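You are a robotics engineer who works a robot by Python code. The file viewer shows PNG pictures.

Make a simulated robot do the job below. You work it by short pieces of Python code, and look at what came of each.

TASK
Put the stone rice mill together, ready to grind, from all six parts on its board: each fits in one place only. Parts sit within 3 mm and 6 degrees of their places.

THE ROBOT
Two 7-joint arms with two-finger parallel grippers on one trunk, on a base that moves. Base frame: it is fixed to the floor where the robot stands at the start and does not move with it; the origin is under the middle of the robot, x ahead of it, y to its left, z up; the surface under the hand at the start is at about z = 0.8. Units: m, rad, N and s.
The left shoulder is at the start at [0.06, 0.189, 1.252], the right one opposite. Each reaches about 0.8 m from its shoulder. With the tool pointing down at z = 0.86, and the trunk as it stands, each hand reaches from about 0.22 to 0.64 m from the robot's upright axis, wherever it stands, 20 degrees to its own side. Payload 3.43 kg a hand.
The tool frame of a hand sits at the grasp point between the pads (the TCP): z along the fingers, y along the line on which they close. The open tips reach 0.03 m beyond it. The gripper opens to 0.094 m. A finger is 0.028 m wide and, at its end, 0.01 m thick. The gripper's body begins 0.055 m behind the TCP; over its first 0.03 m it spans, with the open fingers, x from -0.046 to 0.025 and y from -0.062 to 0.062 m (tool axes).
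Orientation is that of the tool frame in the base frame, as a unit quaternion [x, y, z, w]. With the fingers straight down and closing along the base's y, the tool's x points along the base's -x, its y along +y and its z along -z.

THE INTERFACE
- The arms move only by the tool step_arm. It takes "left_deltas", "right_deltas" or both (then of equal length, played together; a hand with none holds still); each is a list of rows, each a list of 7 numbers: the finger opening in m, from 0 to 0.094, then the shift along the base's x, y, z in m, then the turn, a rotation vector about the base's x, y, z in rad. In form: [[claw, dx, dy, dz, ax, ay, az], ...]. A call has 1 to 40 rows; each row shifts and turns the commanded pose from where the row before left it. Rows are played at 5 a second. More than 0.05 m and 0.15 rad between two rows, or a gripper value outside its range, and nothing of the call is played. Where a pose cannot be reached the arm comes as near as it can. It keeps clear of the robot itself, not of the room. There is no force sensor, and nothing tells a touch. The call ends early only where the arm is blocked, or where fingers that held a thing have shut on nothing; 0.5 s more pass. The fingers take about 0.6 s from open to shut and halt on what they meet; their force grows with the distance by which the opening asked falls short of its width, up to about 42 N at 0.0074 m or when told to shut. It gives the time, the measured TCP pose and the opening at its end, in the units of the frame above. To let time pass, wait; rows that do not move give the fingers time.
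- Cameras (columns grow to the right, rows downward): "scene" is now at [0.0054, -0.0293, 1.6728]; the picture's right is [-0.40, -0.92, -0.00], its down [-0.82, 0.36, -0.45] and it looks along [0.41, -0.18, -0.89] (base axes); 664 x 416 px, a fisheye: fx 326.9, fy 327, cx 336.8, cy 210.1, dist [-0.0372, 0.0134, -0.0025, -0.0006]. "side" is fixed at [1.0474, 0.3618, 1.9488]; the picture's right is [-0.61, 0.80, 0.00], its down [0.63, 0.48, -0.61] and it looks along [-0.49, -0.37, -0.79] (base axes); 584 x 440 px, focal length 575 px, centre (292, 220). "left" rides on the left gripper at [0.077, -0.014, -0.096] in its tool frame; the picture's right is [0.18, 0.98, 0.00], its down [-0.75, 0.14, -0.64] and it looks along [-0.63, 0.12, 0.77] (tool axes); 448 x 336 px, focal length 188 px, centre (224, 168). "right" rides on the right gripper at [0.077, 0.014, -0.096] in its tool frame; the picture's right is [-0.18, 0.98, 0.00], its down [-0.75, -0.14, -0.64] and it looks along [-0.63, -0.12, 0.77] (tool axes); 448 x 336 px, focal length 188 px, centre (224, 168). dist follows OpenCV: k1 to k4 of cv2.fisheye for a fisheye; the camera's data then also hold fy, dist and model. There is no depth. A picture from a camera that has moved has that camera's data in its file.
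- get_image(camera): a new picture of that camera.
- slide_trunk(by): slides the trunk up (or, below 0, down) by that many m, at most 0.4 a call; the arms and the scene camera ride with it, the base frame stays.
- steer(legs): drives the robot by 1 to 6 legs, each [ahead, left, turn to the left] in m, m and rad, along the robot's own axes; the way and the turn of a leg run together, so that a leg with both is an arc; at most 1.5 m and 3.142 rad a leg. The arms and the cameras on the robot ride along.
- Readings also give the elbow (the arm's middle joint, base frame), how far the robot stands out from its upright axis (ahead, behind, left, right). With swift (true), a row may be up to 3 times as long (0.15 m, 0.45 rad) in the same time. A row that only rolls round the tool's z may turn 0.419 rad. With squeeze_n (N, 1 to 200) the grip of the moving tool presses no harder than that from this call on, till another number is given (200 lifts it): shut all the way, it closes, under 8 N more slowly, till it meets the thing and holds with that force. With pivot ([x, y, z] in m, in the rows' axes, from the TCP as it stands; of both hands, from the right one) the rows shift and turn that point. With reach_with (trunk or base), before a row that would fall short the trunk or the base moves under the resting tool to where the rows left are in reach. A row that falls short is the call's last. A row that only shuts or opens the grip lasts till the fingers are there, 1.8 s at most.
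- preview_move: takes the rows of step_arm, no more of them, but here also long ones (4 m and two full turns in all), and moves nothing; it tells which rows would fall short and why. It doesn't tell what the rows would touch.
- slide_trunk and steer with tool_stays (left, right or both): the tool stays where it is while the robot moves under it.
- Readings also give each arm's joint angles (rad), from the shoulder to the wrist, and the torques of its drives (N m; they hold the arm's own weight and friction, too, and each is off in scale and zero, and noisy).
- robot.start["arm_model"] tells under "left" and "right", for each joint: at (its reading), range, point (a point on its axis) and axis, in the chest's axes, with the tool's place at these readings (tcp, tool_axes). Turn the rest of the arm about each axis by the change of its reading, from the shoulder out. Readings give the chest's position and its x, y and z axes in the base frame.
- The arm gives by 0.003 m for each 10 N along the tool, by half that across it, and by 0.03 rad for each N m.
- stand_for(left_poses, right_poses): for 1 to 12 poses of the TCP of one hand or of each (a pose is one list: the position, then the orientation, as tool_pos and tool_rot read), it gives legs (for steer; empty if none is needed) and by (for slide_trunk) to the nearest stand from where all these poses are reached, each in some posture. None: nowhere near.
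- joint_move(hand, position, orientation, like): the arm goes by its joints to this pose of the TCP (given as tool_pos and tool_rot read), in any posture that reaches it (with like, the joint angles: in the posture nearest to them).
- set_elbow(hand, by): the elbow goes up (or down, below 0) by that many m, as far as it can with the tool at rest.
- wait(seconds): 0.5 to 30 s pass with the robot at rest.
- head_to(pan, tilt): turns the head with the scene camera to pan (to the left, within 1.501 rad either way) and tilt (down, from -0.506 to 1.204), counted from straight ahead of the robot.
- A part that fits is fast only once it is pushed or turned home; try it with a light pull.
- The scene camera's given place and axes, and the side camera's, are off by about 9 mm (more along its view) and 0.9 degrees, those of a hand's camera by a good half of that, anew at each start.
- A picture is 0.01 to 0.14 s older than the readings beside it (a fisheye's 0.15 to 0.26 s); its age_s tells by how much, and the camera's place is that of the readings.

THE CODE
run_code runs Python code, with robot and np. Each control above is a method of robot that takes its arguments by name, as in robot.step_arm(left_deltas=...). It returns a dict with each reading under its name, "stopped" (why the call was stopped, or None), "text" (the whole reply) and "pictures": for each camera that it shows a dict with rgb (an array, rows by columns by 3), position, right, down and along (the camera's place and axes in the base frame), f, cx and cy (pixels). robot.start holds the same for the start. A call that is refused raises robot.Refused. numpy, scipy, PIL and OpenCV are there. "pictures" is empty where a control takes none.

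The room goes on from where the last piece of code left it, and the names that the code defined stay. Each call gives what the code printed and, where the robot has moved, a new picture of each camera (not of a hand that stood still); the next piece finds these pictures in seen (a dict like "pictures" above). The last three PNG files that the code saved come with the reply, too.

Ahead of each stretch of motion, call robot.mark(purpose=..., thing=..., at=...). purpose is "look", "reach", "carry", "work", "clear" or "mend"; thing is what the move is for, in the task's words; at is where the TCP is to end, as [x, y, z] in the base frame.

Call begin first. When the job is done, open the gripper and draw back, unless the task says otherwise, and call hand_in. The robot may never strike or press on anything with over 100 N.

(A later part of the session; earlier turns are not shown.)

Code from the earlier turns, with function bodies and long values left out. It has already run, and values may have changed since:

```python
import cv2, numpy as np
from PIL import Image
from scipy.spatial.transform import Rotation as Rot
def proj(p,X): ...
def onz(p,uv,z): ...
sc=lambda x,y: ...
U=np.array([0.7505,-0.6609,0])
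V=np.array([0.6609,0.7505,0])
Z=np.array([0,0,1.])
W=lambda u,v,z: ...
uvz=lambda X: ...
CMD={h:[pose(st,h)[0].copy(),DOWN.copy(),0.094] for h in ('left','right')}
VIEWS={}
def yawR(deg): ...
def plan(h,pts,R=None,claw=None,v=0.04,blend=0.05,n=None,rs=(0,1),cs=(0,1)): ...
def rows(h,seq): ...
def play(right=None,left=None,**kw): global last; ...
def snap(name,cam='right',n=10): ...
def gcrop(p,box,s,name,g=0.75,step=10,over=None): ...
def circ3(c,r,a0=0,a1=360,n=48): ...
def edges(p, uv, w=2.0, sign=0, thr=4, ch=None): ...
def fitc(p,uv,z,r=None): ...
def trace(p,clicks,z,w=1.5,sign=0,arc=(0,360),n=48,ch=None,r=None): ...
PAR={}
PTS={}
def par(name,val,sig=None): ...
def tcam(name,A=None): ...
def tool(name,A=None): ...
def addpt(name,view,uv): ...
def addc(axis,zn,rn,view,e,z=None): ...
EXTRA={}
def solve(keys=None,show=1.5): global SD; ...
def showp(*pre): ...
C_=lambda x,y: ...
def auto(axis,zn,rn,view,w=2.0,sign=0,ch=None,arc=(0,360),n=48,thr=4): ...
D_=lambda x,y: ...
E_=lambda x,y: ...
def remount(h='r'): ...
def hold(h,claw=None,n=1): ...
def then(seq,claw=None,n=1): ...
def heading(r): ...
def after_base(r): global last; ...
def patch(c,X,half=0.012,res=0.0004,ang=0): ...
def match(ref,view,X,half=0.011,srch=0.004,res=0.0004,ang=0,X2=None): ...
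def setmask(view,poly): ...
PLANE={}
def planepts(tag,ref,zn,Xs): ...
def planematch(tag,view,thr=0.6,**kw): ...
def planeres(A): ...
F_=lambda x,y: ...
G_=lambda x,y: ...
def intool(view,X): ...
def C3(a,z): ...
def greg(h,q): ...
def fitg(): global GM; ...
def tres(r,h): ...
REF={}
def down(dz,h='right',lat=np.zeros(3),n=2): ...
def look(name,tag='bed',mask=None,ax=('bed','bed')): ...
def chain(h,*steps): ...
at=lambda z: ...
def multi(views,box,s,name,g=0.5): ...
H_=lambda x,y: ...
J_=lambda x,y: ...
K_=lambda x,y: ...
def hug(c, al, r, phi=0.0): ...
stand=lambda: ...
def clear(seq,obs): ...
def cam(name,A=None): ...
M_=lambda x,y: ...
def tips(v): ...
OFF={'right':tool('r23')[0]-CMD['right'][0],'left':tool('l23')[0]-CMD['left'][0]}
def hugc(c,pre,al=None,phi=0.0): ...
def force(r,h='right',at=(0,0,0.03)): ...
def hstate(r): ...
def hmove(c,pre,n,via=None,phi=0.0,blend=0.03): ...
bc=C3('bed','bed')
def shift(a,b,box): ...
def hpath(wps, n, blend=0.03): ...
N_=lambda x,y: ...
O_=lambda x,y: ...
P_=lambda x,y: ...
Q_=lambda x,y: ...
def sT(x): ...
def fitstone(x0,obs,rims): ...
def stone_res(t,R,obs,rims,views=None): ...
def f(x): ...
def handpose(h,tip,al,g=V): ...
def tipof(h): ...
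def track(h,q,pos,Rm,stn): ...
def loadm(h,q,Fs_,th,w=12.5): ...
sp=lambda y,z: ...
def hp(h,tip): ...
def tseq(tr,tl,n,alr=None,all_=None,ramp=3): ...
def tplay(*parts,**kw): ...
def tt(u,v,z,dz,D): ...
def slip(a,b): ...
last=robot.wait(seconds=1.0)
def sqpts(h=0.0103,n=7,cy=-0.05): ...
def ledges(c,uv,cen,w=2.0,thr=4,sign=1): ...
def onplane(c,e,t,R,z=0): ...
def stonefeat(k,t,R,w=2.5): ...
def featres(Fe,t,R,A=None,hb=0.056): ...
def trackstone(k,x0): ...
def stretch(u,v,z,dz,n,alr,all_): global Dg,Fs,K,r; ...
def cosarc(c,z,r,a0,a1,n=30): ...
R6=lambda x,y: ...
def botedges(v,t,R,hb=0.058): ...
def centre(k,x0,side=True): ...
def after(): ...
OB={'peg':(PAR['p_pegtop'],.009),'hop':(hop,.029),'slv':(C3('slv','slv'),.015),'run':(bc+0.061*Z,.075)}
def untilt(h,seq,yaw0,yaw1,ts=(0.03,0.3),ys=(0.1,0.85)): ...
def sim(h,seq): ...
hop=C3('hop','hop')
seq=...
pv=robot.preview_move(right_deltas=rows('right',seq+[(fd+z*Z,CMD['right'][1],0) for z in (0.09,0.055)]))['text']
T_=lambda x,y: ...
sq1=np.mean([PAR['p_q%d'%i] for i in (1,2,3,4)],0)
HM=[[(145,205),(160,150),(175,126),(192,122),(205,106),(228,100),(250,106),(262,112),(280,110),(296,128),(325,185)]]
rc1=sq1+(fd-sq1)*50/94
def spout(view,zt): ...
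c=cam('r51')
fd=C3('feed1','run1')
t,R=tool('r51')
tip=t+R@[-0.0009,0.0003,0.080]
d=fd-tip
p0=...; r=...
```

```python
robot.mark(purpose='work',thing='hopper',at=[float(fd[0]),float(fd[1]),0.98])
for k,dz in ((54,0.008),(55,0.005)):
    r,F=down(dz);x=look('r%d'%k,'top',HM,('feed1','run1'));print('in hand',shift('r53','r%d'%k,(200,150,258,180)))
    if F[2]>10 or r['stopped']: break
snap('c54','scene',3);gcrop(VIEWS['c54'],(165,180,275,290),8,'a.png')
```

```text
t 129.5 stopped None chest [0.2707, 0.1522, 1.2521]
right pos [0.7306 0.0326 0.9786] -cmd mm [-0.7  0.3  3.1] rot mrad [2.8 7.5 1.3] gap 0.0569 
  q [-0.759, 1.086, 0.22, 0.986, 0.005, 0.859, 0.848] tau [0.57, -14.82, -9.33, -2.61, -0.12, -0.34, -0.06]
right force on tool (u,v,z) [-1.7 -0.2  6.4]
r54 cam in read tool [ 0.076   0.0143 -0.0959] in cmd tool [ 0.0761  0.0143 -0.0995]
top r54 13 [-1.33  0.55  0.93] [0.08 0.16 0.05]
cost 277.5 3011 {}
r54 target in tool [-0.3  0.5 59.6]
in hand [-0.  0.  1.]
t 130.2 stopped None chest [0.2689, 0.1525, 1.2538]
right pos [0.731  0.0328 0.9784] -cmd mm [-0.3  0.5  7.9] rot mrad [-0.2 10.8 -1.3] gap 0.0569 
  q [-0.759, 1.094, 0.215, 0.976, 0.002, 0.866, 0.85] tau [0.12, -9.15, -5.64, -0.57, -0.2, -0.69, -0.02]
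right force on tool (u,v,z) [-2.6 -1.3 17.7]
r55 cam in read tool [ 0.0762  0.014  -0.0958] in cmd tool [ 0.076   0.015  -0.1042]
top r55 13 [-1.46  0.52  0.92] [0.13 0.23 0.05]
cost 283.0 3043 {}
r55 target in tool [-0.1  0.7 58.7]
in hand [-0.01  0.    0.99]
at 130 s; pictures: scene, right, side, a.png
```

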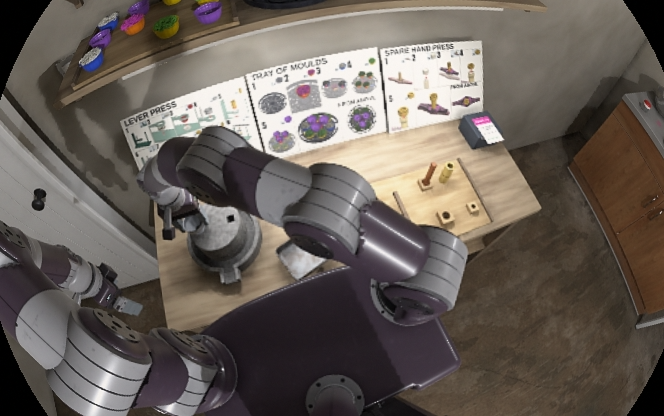

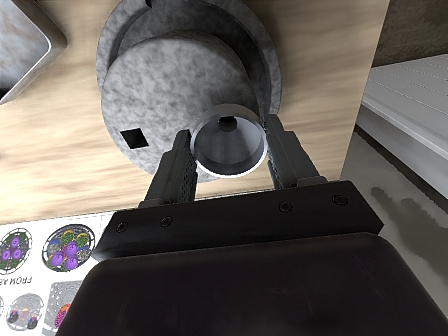

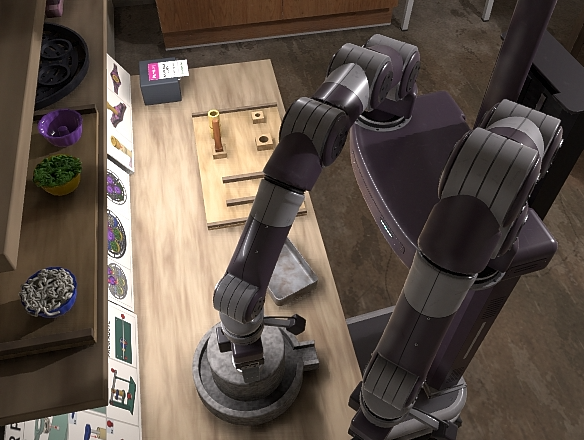

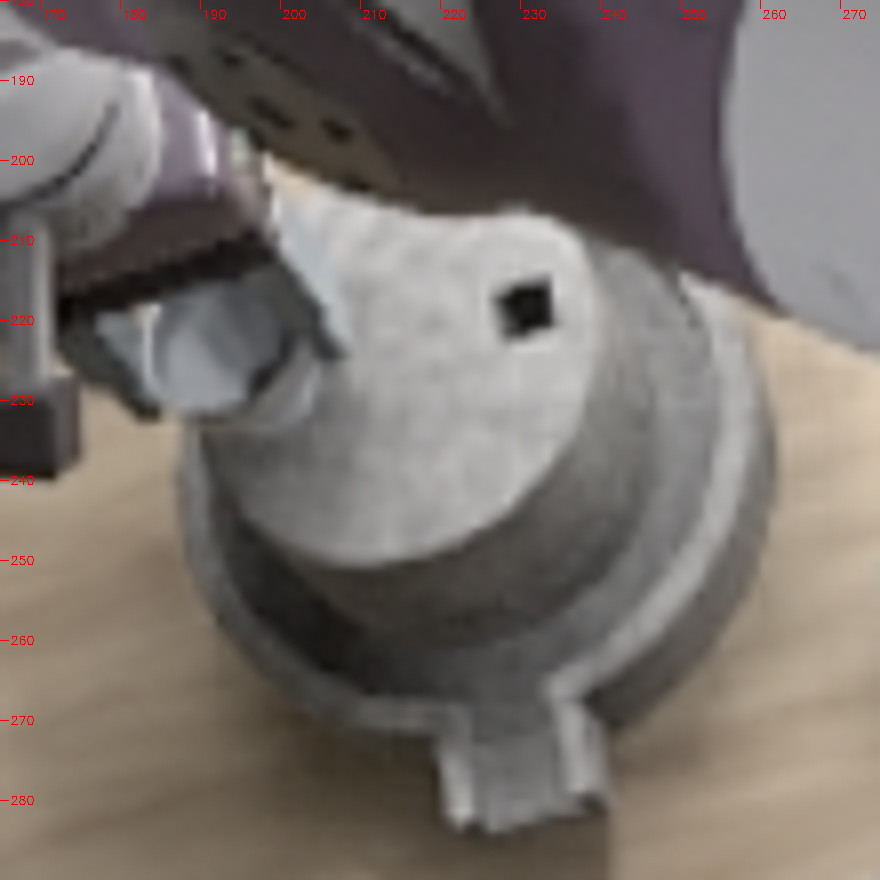

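```python
robot.mark(purpose='clear',thing='hopper',at=[float(fd[0]),float(fd[1]),0.979])
p0=CMD['right'][0]
r=play(chain('right',dict(pts=[p0+0.008*Z],n=2),(0.078,)))
x=look('r56','top',[[(130,205),(145,150),(160,126),(192,122),(205,106),(228,100),(250,106),(262,108),(292,108),(310,126),(345,185)]],('feed1','run1'));print('hopper',shift('r53','r56',(205,150,255,180)))
snap('s56','side',2);print('peg, sleeve moved px',shift('s0','s56',(206,108,228,160)))
peg=PAR['p_pegtop'].copy();robot.mark(purpose='reach',thing='handle peg',at=[float(peg[0]),float(peg[1]),0.927])
OFF['right']=np.array([-0.0008,-0.0003,0.0]);p0=CMD['right'][0]
seq=plan('right',[np.r_[p0[:2],1.02],W(0.55,0.1,1.01),np.r_[peg[:2],0.995]-OFF['right']+0.005*V,np.r_[peg[:2],0.972]-OFF['right']],claw=0.04,v=0.046,blend=[0.018,0.1,0.03],cs=(0.3,0.9))
OB['hop']=(fd+0.045*Z,.029)
pv=robot.preview_move(right_deltas=rows('right',seq))['text'];print(len(seq),pv)
if pv.startswith('every'):
    r=play(seq);snap('r57');snap('s57','side',3)
    c=cam('r57');gcrop(c,(180,60,280,160),10,'a.png',over=[proj(c,circ3(peg,0.0075,n=20))])
    gcrop(VIEWS['s57'],(180,290,340,440),5,'b.png');gcrop(VIEWS['r23'],(40,0,180,135),7,'c.png',g=.6)
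```

```text
t 131.1 stopped None chest [0.2718, 0.1502, 1.2527]
right pos [0.7302 0.0327 0.9784] -cmd mm [-1.1  0.4 -0.1] rot mrad [4.  4.9 1.3] gap 0.0779 
  q [-0.759, 1.073, 0.227, 0.998, 0.005, 0.843, 0.848] tau [0.29, -17.9, -10.75, -3.17, 0.03, -0.08, -0.04]
r56 cam in read tool [ 0.0753  0.0146 -0.0955] in cmd tool [ 0.0759  0.0141 -0.0959]
top r56 12 [-0.91  0.31  0.91] [0.1  0.13 0.07]
cost 287.8 3073 {}
r56 target in tool [-0.4  0.1 59.3]
hopper [-0.49  0.77  0.93]
peg, sleeve moved px [-0.08 -0.02  0.93]
19 every row is in reach
t 135.9 stopped None chest [0.2701, 0.1489, 1.2528]
right pos [ 0.2679 -0.4631  0.9695] -cmd mm [ 0.4 -0.6 -2.5] rot mrad [0.2 6.3 1.3] gap 0.0402 
  q [0.799, 0.73, 0.476, 1.424, -0.009, 0.513, -0.702] tau [0.05, -14.83, -9.74, -2.41, 0.02, 0.0, 0.02]
r57 cam in read tool [ 0.0774  0.0136 -0.0977] in cmd tool [ 0.0762  0.0138 -0.0955]
at 136 s; pictures: scene, right, side, a.png, b.png, c.png
```

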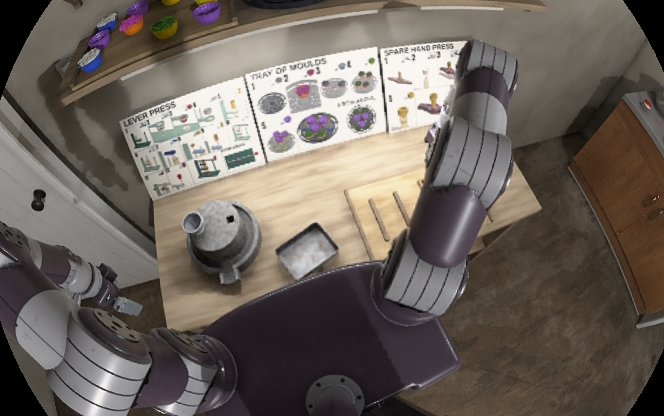

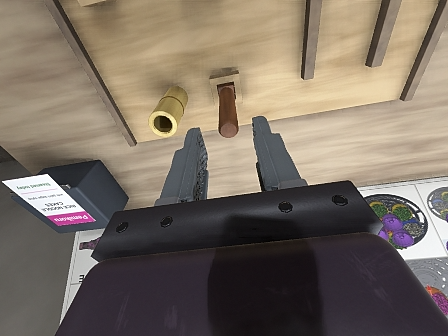

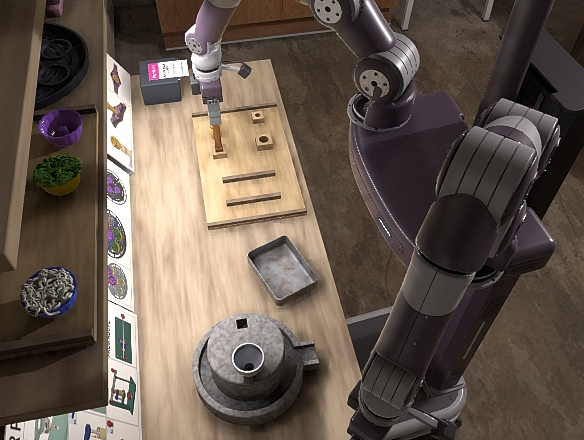

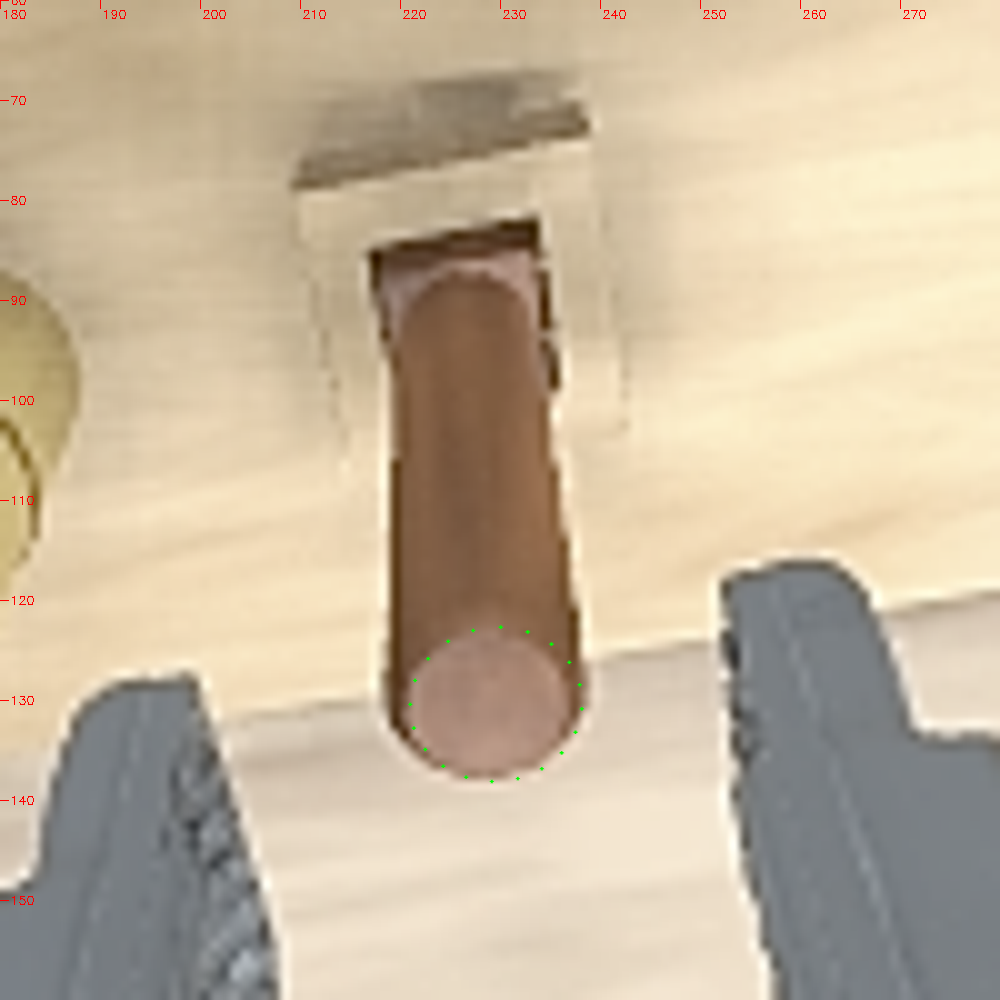

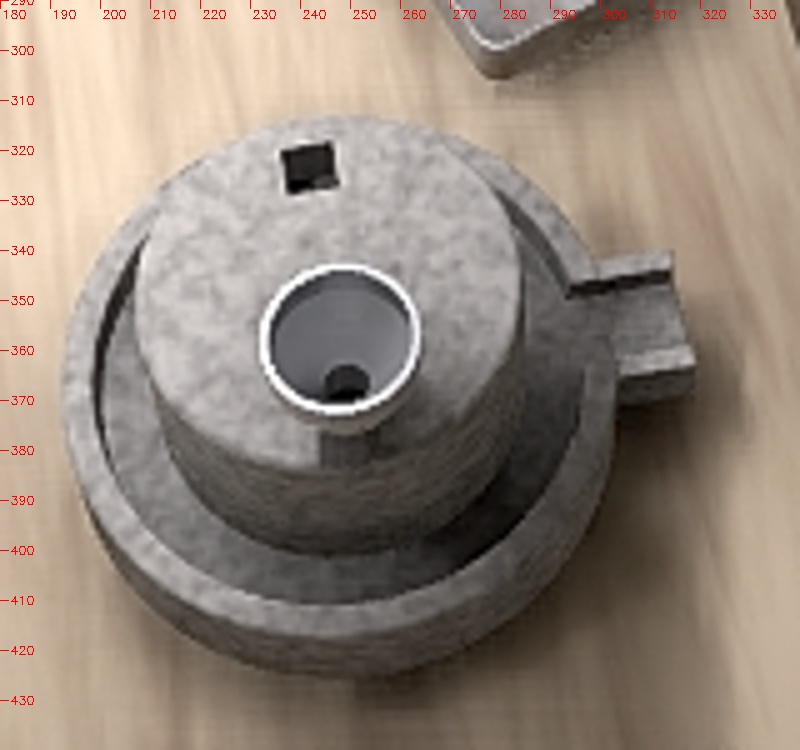

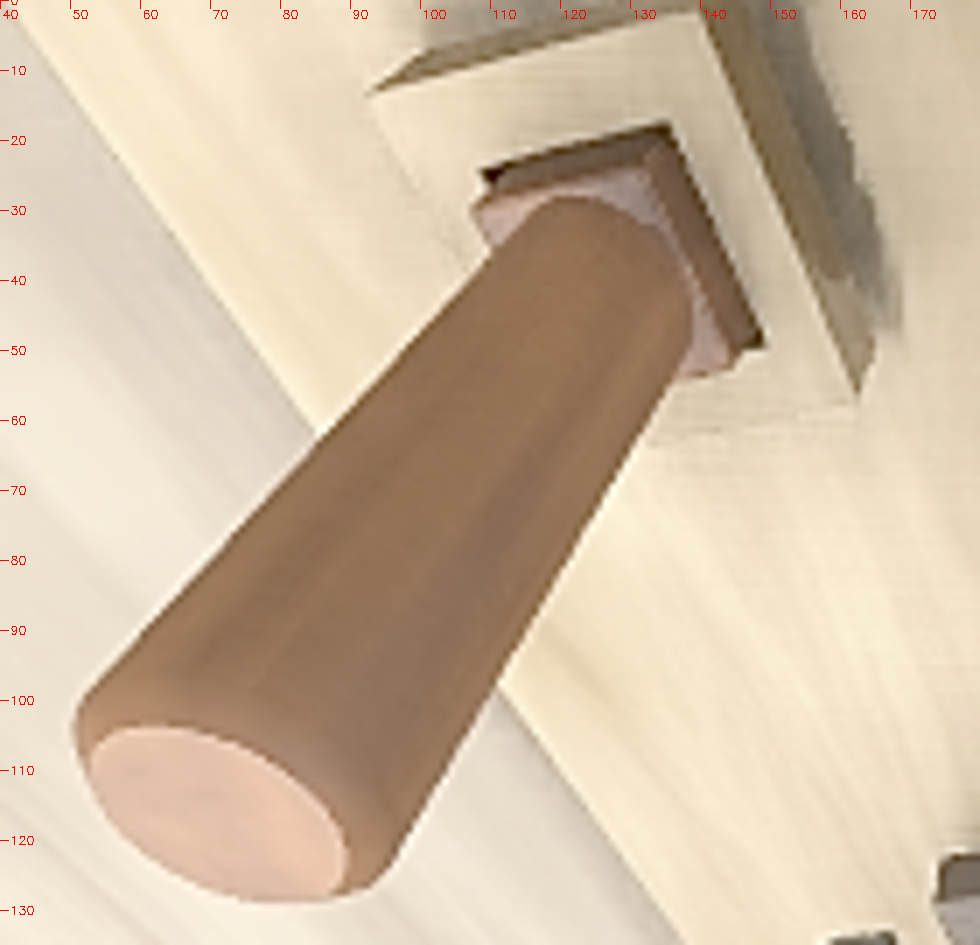

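```python
X_=lambda x,y:(180+x/10,60+y/10);Y_=lambda x,y:(40+x/7,y/7)
auto('slv','slv','si','r57',sign=1,w=3)
addpt('ph1','r57',X_(289,191));addpt('ph2','r57',X_(593,133));addpt('ph1','r23',Y_(699,12));addpt('ph2','r23',Y_(859,402));addpt('ph3','r23',Y_(365,95))
addc('peg','peg','pegt','r57',trace(cam('r57'),[X_(407,705),X_(490,627),X_(570,700),X_(430,650)],0.9275,ch=(0,0,-1),arc=(50,230),r=0.0072),0.9275)
addc('peg','peg','pegt','r23',trace(cam('r23'),[Y_(90,770),Y_(170,727),Y_(300,780),Y_(347,860)],0.9275,ch=(0,0,-1),arc=(90,270),r=0.0072))
addc('peg','peg','pegt','r0',trace(cam('r0'),[C_(737,1010),C_(790,953),C_(836,985),C_(755,968)],0.9275,ch=(0,0,-1),arc=(110,270),r=0.0072))
remount();solve();showp('m_r','a_peg','z_peg','r_pegt','p_ph','z_run1','z_hold')
peg=C3('peg','peg');hc=(PAR['p_ph2']+PAR['p_ph3'])/2;e=PAR['p_ph2']-PAR['p_ph1'];e2=PAR['p_ph3']-PAR['p_ph1']
print('top - holder centre',uvz(peg-hc)*1000,'holder yaw',np.degrees(np.arctan2(e[1],e[0]))-90,np.degrees(np.arctan2(e2[1],e2[0])))
print(intool('r57',peg)*1000,intool('r57',hc)*1000)
REF['right']=tres(last,'right')
# take out the small standing tilt of the hand
tl=np.mean([Rot.from_matrix(tool('r%d'%k)[1]@yawR(-41.4).T).as_rotvec() for k in (48,50,51,52,53,57)],0);print(tl)
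RCMD=Rot.from_rotvec(-tl).as_matrix()@yawR(-41.4)
d=peg+0.001*Z-tool('r57')[0];p0=CMD['right'][0]
r=play(then(plan('right',[p0+d*[1,1,.3],p0+d],RCMD,claw=0.032,v=0.018),0.0));force(r)
snap('r58');auto('slv','slv','si','r58',sign=1,w=4);solve(['v_r58'],show=9);print(intool('r58',peg)*1000,intool('r58',hc)*1000)
gcrop(VIEWS['r58'],(180,75,280,185),10,'a.png',g=.6)
```

```text
slv si r57 47 shift [-1.   0.1] sd 0.17
cost 279.7 3280 {('hh1', 'r2'): 2.0, 'prior m_r': 1.6}
m_r [-5.1  3.7 -6.4  4.8  5.8  9.6] +- [0.2 0.6 0.6 1.4 1.3 1. ]
p_ph1 [ 240.2 -464.3  824.5] +- [0.6 0.5 0.9]
p_ph2 [ 265.  -436.1  824.7] +- [0.7 0.5 0.9]
z_hold [824.8] +- [0.8]
p_ph3 [ 268.3 -489.5  823.6] +- [0.9 0.6 1.8]
z_run1 [918.2] +- [0.8]
z_peg [929.1] +- [0.9]
a_peg [ 266.5 -462.9] +- [0.6 0.5]
r_pegt [6.9] +- [0.1]
top - holder centre [ -0.0505  -0.2172 104.8937] holder yaw -41.404917571314 -41.81761895910409
[ 0.0497  0.6534 42.3507] [ -0.273    1.1054 147.2431]
[0.0013 0.0067 0.0009]
t 137.5 stopped None chest [0.2702, 0.1489, 1.2528]
right pos [ 0.2671 -0.463   0.9295] -cmd mm [-0.6 -1.  -1.1] rot mrad [ 3.4 12.3  4.1] gap 0.0165 
  q [0.799, 0.833, 0.497, 1.365, -0.007, 0.447, -0.703] tau [-0.25, -14.51, -9.15, -1.68, -0.06, 0.04, -0.04]
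right force on tool (u,v,z) [ 0.2 -0.2  1.4]
r58 cam in read tool [ 0.0766  0.0157 -0.0963] in cmd tool [ 0.0754  0.0148 -0.0959]
slv si r58 47 shift [ 0.2 -0.5] sd 0.18
cost 282.1 3333 {}
[-0.0179 -0.9457  0.5042] [ -0.462   -0.4934 105.3962]
at 138 s; pictures: scene, right, side, a.png
```

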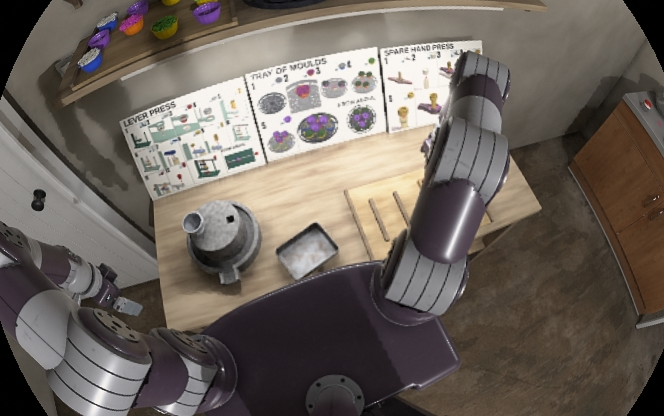

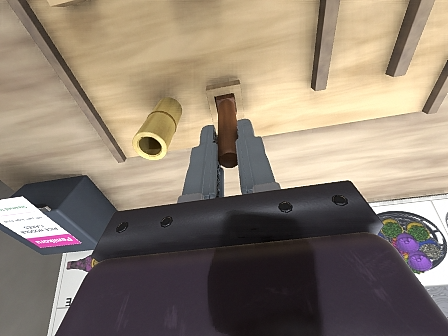

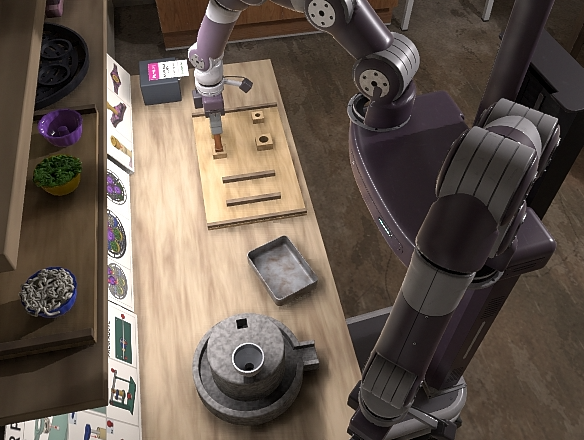

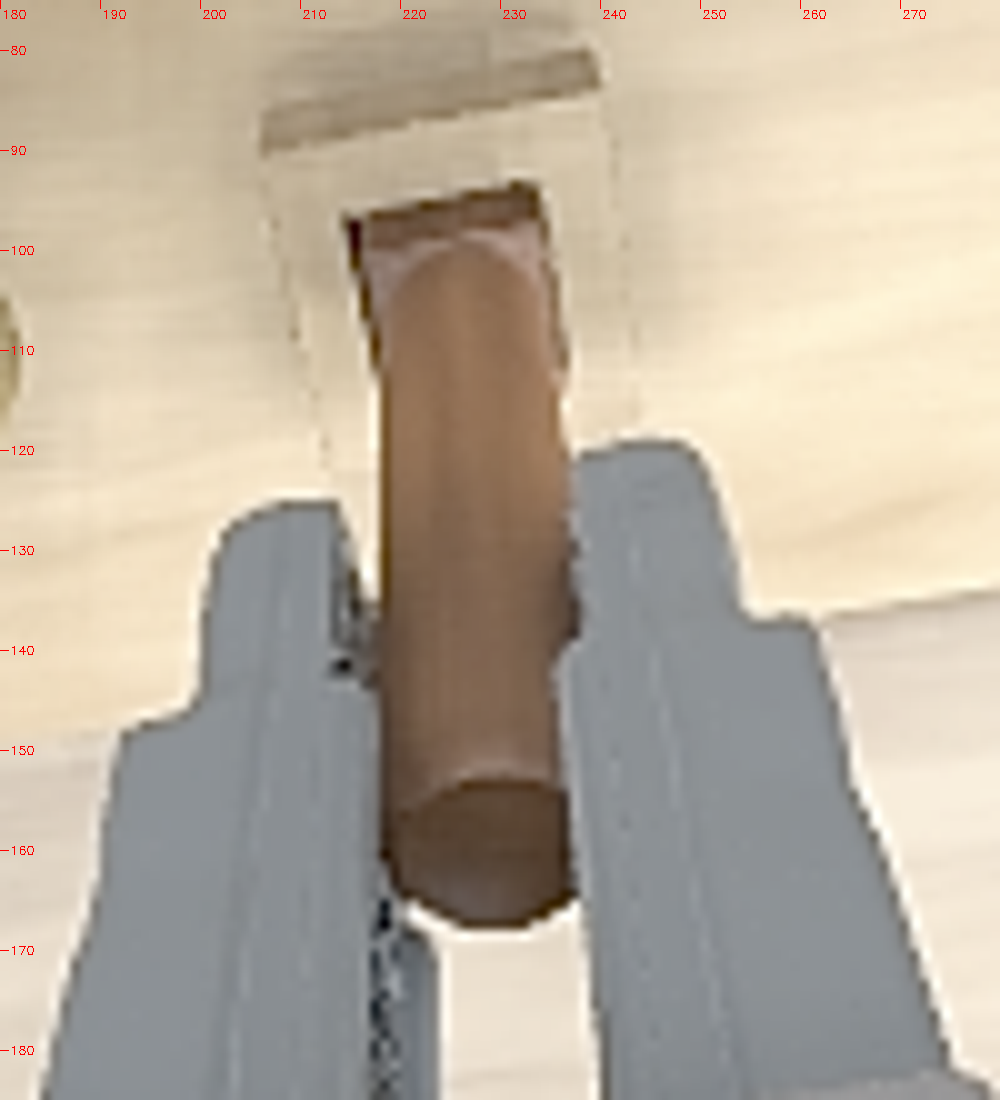

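```python
sq1=np.mean([PAR['p_q%d'%i] for i in (1,2,3,4)],0);par('a_sq1',sq1[:2],1.0)
print('runner moved px',shift('s48','s57',(228,314,256,336)))
robot.mark(purpose='carry',thing='handle peg',at=[float(sq1[0]),float(sq1[1]),1.015])
p0=CMD['right'][0];OFF['right']=np.array([-0.0006,-0.0002,-0.0006]);t=sq1-OFF['right']
seq=plan('right',[np.r_[p0[:2],1.0],W(0.56,0.15,1.05),np.r_[t[:2],1.07]-0.01*V,np.r_[t[:2],1.049]],v=0.046,blend=[0.04,0.1,0.025])
pv=robot.preview_move(right_deltas=rows('right',seq))['text'];print(len(seq),pv)
PM=[[(178,200),(190,143),(198,122),(212,120),(210,84),(236,82),(238,116),(252,116),(266,136),(284,190)],[(250,55),(360,40),(360,160),(250,160)]]
if pv.startswith('every'):
    r=play(seq);REF['right']=tres(r,'right');x=look('r59','top',PM,('sq1','run1'))
    print('in hand',shift('r58','r59',(214,146,242,172)),shift('r58','r59',(218,97,233,108)))
    c=cam('r59');gcrop(c,(195,65,265,135),14,'a.png',g=.6,over=[proj(c,[PAR['p_q%d'%i] for i in (1,2,3,4)])])
    snap('s59','side',3);gcrop(VIEWS['s59'],(210,280,280,350),12,'b.png')
```

```text
runner moved px [ 0.04 -0.    1.  ]
18 every row is in reach
t 141.6 stopped None chest [0.2723, 0.1506, 1.2527]
right pos [ 0.6683 -0.0379  1.0482] -cmd mm [-1.7  1.4 -0.8] rot mrad [ 2.7 10.4  4.1] gap 0.0165 
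  q [-0.625, 0.661, 0.377, 1.358, 0.0, 0.747, 0.716] tau [-0.24, -14.23, -10.66, -3.49, 0.07, 0.09, 0.05]
r59 cam in read tool [ 0.0762  0.0144 -0.0955] in cmd tool [ 0.0776  0.0144 -0.0954]
top r59 0  
cost 282.1 3341 {}
r59 target in tool [ -1.4   1.3 129.6]
in hand [ -0.39 -10.03   0.43] [ 1.59 -8.25  0.71]
at 142 s; pictures: scene, right, side, a.png, b.png
```

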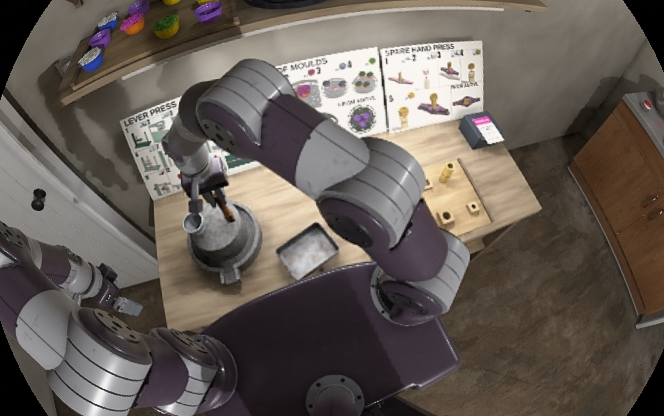

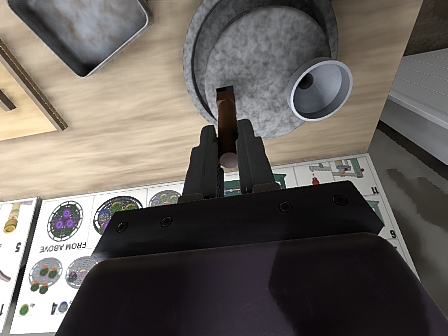

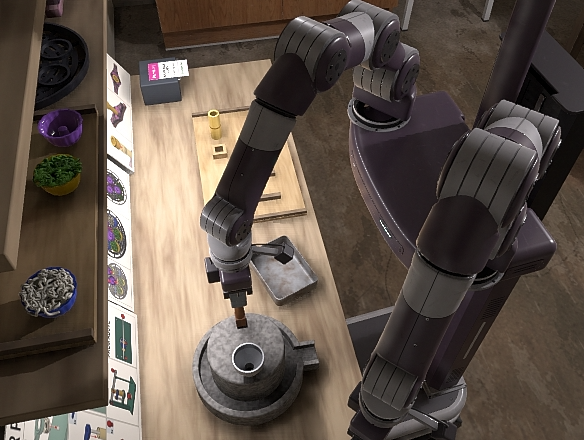

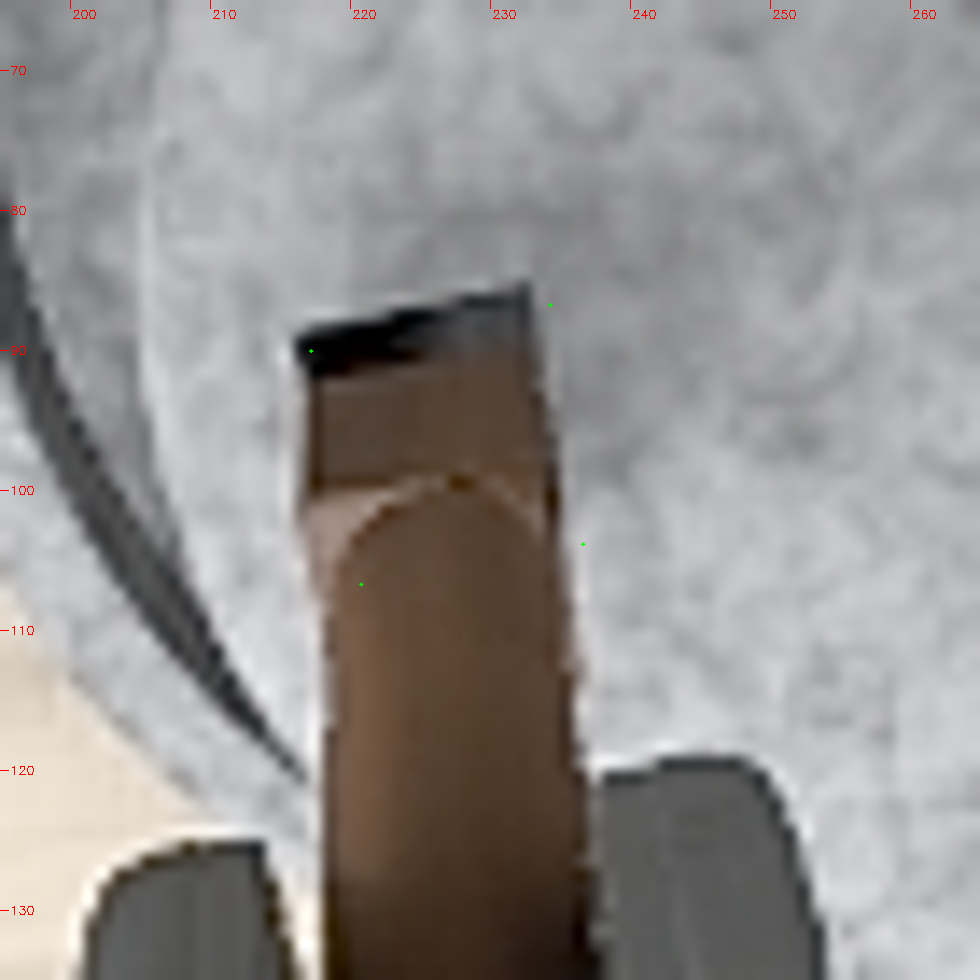

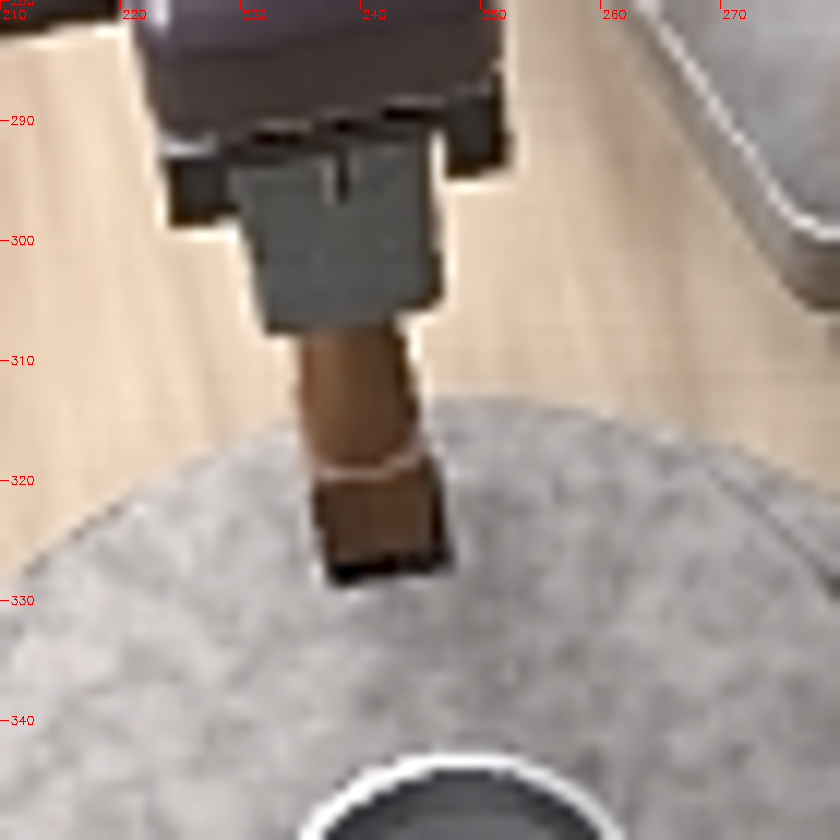

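```python
print(PM)
PM2=[PM[0],[(284,54),(358,54),(358,126),(284,126)]]
setmask('r59',PM2); planematch('top','r59')
print({k:list(v) for k,v in PTS.items() if k[0]=='q'})
print([ (k,list(o['obs'])) for k,o in PLANE.items() if k[0]=='top'][:30])
c=cam('r59')
pl=np.array([proj(c,onz(cam(o['ref']),o['uv'],PAR['z_'+o['zn']][0])) for k,o in PLANE.items() if k[0]=='top']).reshape(-1,2)
gcrop(VIEWS['r59'],(150,20,370,180),5,'a.png',over=[pl,np.array([proj(c,PAR['p_q%d'%i]) for i in (1,2,3,4)]).reshape(-1,2)])
Image.fromarray((VIEWS['r59']['mask']*255).astype(np.uint8)).save('b.png')
```

```text
[[(178, 200), (190, 143), (198, 122), (212, 120), (210, 84), (236, 82), (238, 116), (252, 116), (266, 136), (284, 190)], [(250, 55), (360, 40), (360, 160), (250, 160)]]
top r59 8 [-2.18  0.2   0.89] [0.07 0.1  0.08]
{'q1': ['r50', 's48'], 'q2': ['r50', 's48'], 'q3': ['r50', 's48'], 'q4': ['r50', 's48']}
[(('top', 0), ['r51', 'r52', 'r53', 'r54', 'r55', 'r56', 'r59']), (('top', 1), ['s48', 'r51', 'r52', 'r53', 'r54', 'r55', 'r56', 'r59']), (('top', 2), ['s48', 'r51', 'r52', 'r53', 'r54', 'r55', 'r56', 'r59']), (('top', 3), ['s48', 'r51', 'r52', 'r53', 'r54', 'r55', 'r56', 'r59']), (('top', 4), ['s48', 'r51', 'r52', 'r53', 'r54', 'r55', 'r56', 'r59']), (('top', 5), ['s48', 'r51', 'r52', 'r53', 'r54', 'r55', 'r56', 'r59']), (('top', 6), ['s48', 'r51', 'r52', 'r53', 'r54', 'r55', 'r56']), (('top', 7), ['s48', 'r51', 'r52', 'r53', 'r54', 'r55', 'r56']), (('top', 8), ['s48', 'r51', 'r52', 'r53', 'r54', 'r55', 'r56']), (('top', 9), ['s48', 'r51', 'r52', 'r53', 'r54', 'r55', 'r56']), (('top', 10), ['s48', 'r51', 'r52', 'r53', 'r54', 'r55', 'r56', 'r59']), (('top', 11), ['s48', 'r51', 'r52', 'r53', 'r54', 'r55', 'r56']), (('top', 12), ['s48', 'r51', 'r52', 'r53']), (('top', 13), ['s48']), (('top',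 14), ['s48']), (('top', 15), ['s48', 'r51', 'r52', 'r53', 'r54', 'r55', 'r59']), (('top', 16), ['s48', 'r51']), (('top', 17), ['s48'])]
at 142 s; pictures: a.png, b.png
```

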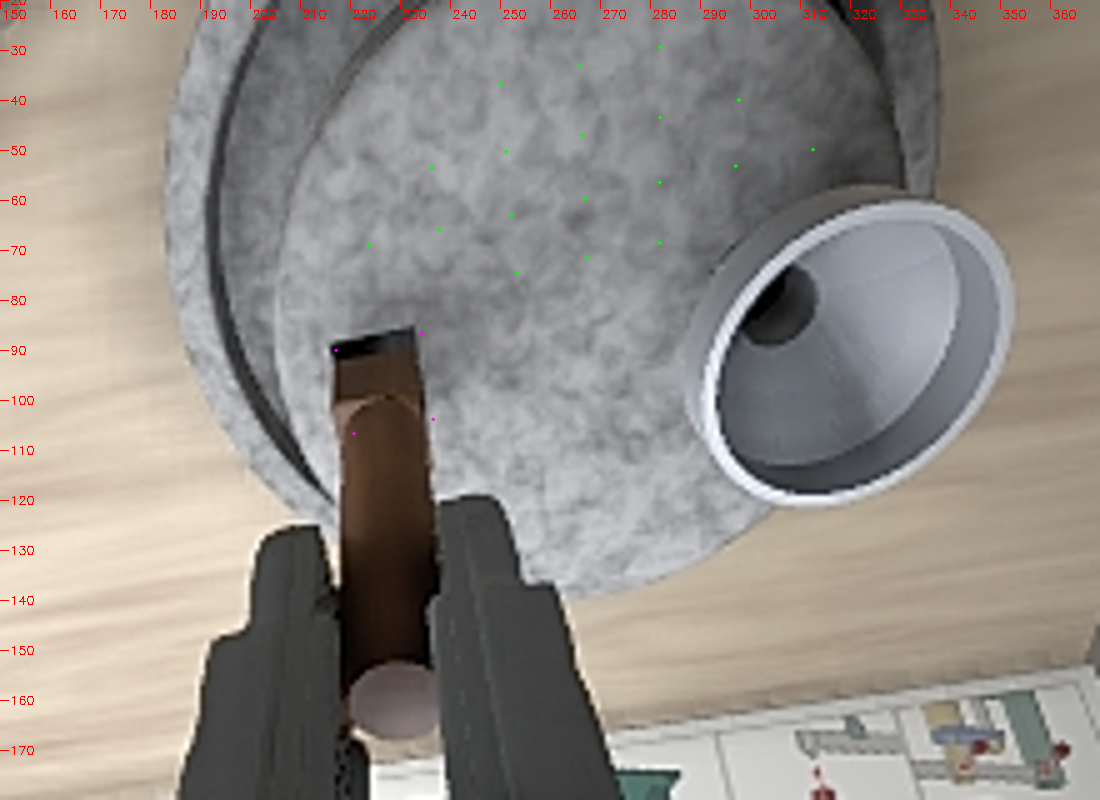

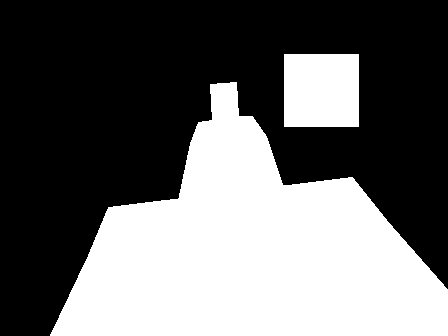

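```python
addpt('q4','r59',(215.8,88.9));addpt('q1','r59',(232.9,85.1))
solve(['v_r59'],show=9)
x=intool('r59',C3('sq1','run1'));print(x*1000)
t,R=tool('r59'); print(t,R)
tipw=t+R@np.array([-0.0005,0,0.121]); print(tipw,(C3('sq1','run1')-tipw)*1000)
c=cam('r59')
ten=np.array([t+R@np.array([-0.0005+a*0.01,b*0.01,z]) for z in (0.097,0.120) for a in (1,-1) for b in (1,-1)])
gcrop(VIEWS['r59'],(200,70,255,125),18,'a.png',step=5,over=[proj(c,ten),np.array([proj(c,PAR['p_q%d'%i]) for i in (1,2,3,4)]).reshape(-1,2)])
cs=cam('s48'); u=proj(cs,C3('sq1','run1')).ravel().astype(int)
gcrop(VIEWS['s59'],(u[0]-25,u[1]-35,u[0]+25,u[1]+15),18,'b.png',step=5,over=[proj(cs,ten),np.array([proj(cs,PAR['p_q%d'%i]) for i in (1,2,3,4)]).reshape(-1,2)])
```

```text
cost 286.3 3361 {}
[  0.3992  -0.0072 129.4384]
[ 0.6701 -0.0394  1.0477] [[-0.7504  0.6609 -0.0027]
 [ 0.6609  0.7504 -0.0025]
 [ 0.0003 -0.0037 -1.    ]]
[ 0.6701 -0.0401  0.9267] [-0.7021  0.5675 -8.438 ]
at 142 s; pictures: a.png, b.png
```

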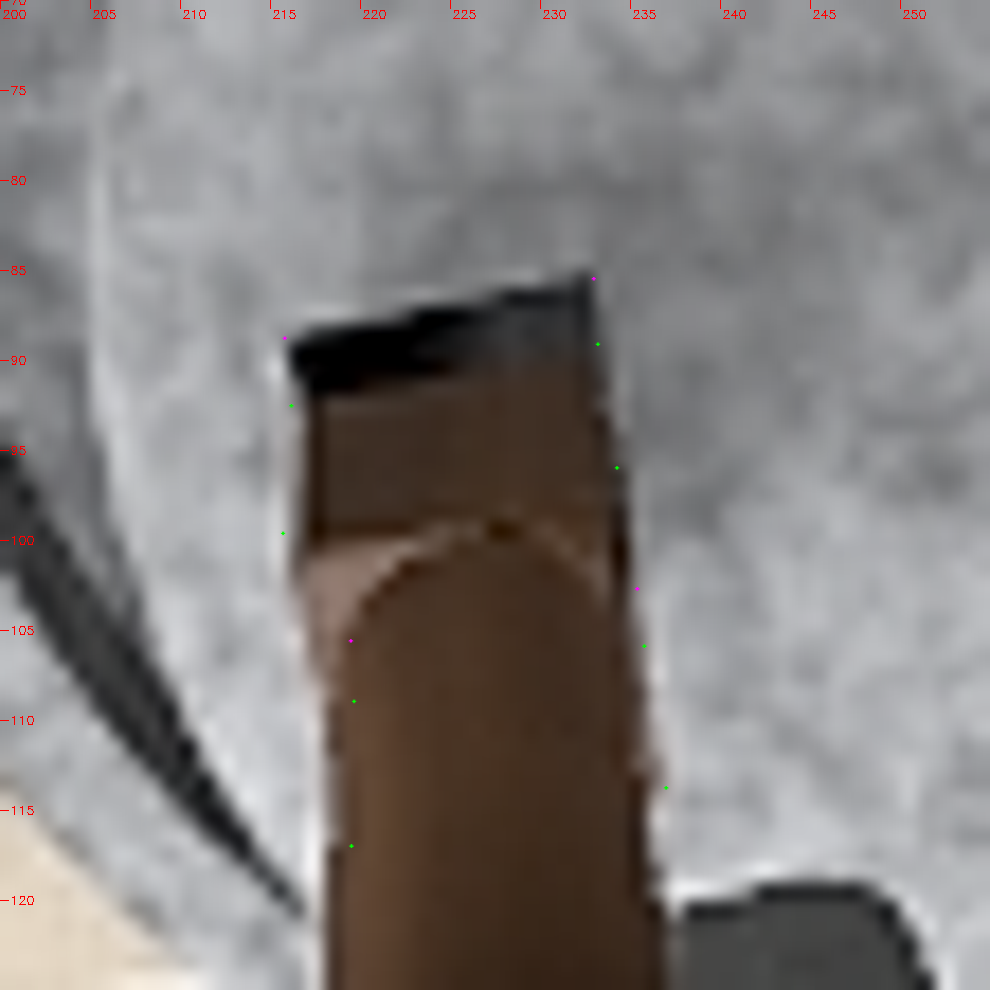

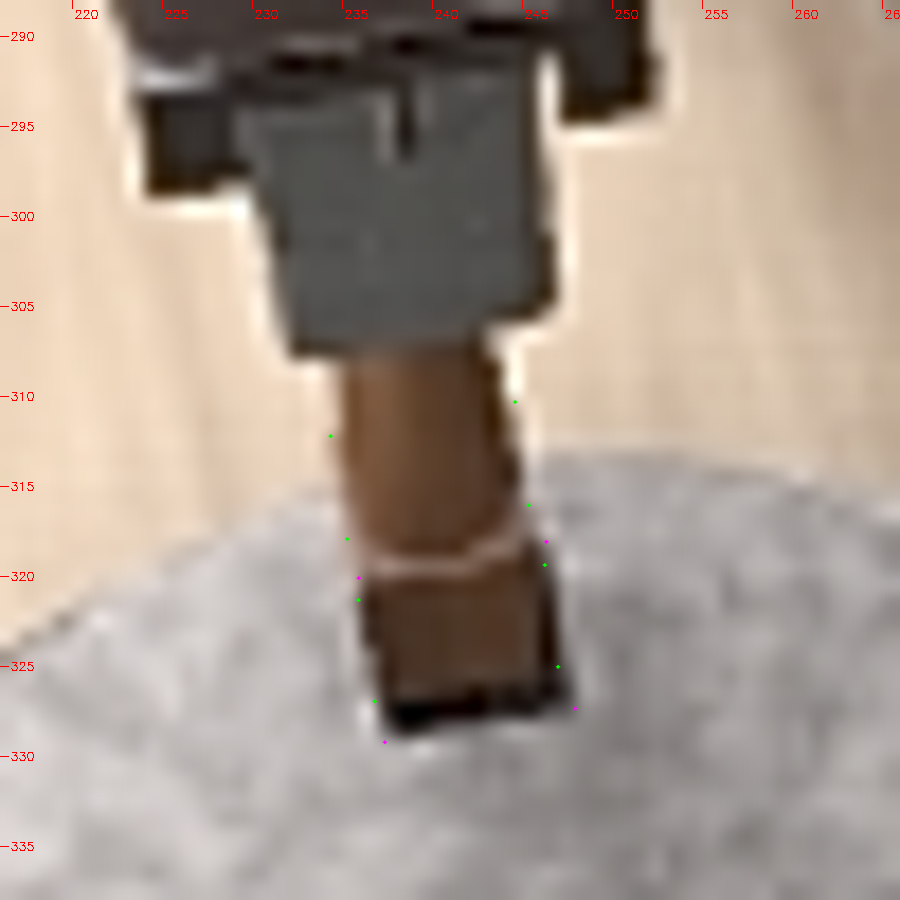

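```python
robot.mark(purpose='carry',thing='handle peg',at=[0.6694,-0.0388,1.016])
r,F=down(0.013,lat=np.array([-0.0006,0.0005,0]),n=4)
print(CMD['right'][0])
snap('r60','right',6); snap('s60','side',6)
gcrop(VIEWS['r60'],(190,70,265,180),9,'a.png',step=10)
gcrop(VIEWS['s60'],(u[0]-25,u[1]-35,u[0]+25,u[1]+15),18,'b.png',step=5)
```

```text
t 143.3 stopped None chest [0.2724, 0.1507, 1.2527]
right pos [ 0.6686 -0.0389  1.0355] -cmd mm [-0.8 -0.1 -0.5] rot mrad [3.9 7.9 6. ] gap 0.0165 
  q [-0.623, 0.681, 0.389, 1.354, 0.002, 0.719, 0.712] tau [0.81, -15.02, -9.99, -2.64, -0.02, 0.01, -0.1]
right force on tool (u,v,z) [-0.7  1.   0.6]
[ 0.6694 -0.0388  1.036 ]
r60 cam in read tool [ 0.0764  0.0138 -0.0966] in cmd tool [ 0.0762  0.013  -0.0967]
at 143 s; pictures: scene, right, side, a.png, b.png
```

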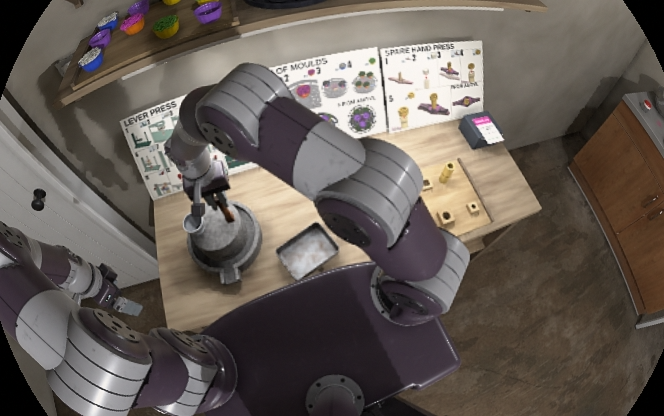

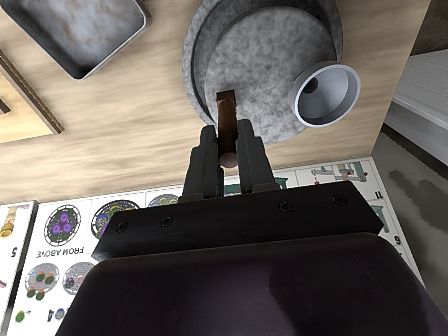

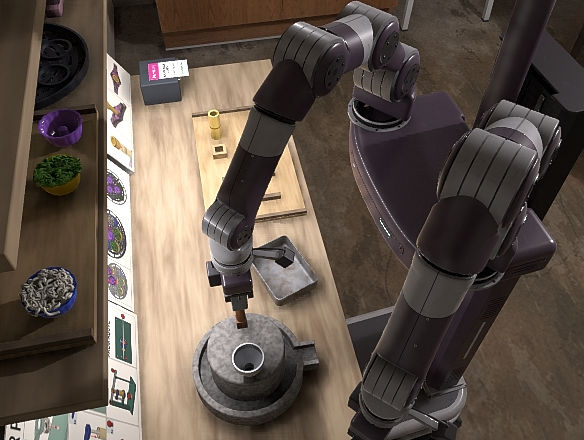

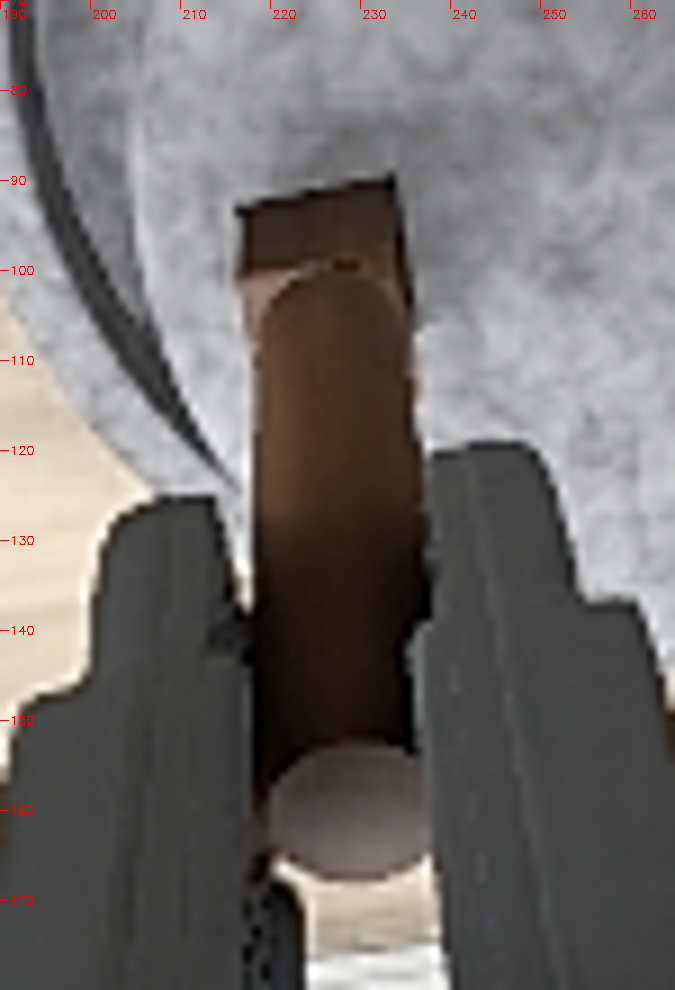

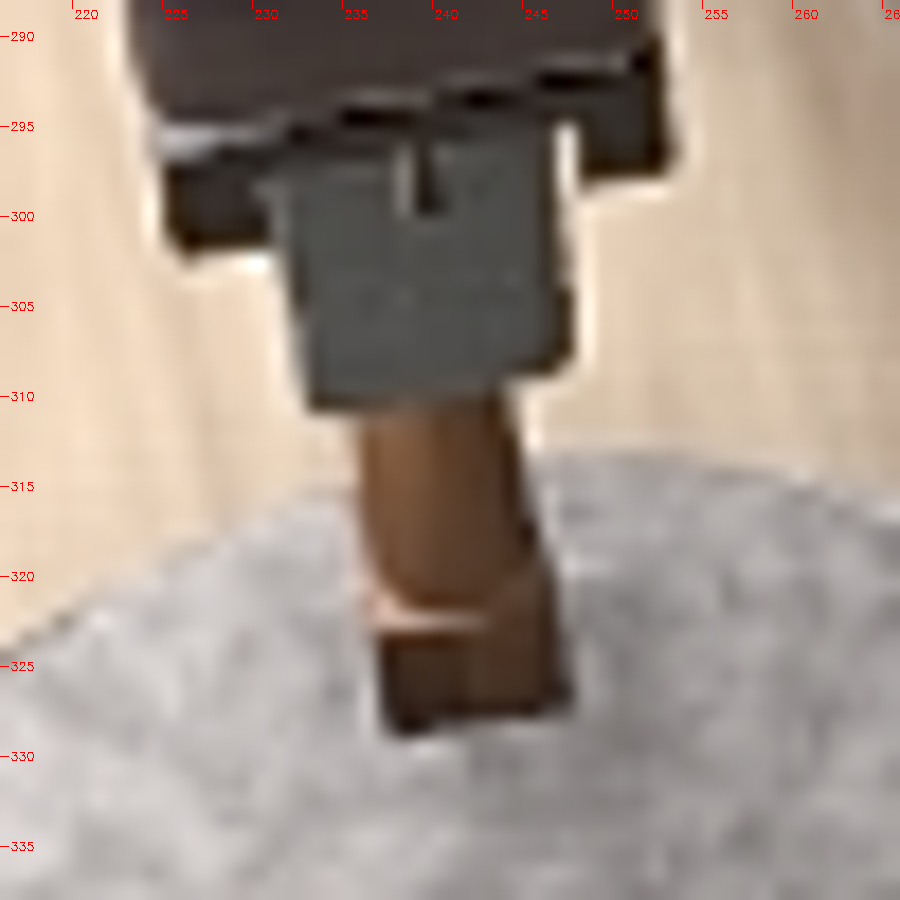

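```python
r,F=down(0.020,n=5)
snap('r61','right',6); snap('s61','side',6)
gcrop(VIEWS['r61'],(190,70,265,180),9,'a.png',step=10)
gcrop(VIEWS['s61'],(u[0]-25,u[1]-35,u[0]+25,u[1]+15),18,'b.png',step=5)
```

```text
t 144.6 stopped None chest [0.2723, 0.1508, 1.2527]
right pos [ 0.6687 -0.0407  1.0147] -cmd mm [-0.7 -1.9 -1.3] rot mrad [2.  8.6 6. ] gap 0.0165 
  q [-0.623, 0.724, 0.403, 1.335, 0.003, 0.681, 0.71] tau [1.06, -15.38, -10.56, -2.98, -0.09, -0.01, -0.02]
right force on tool (u,v,z) [-1.2  1.3 -0.3]
r61 cam in read tool [ 0.0771  0.0157 -0.0961] in cmd tool [ 0.0758  0.0138 -0.0953]
at 145 s; pictures: scene, right, side, a.png, b.png
```

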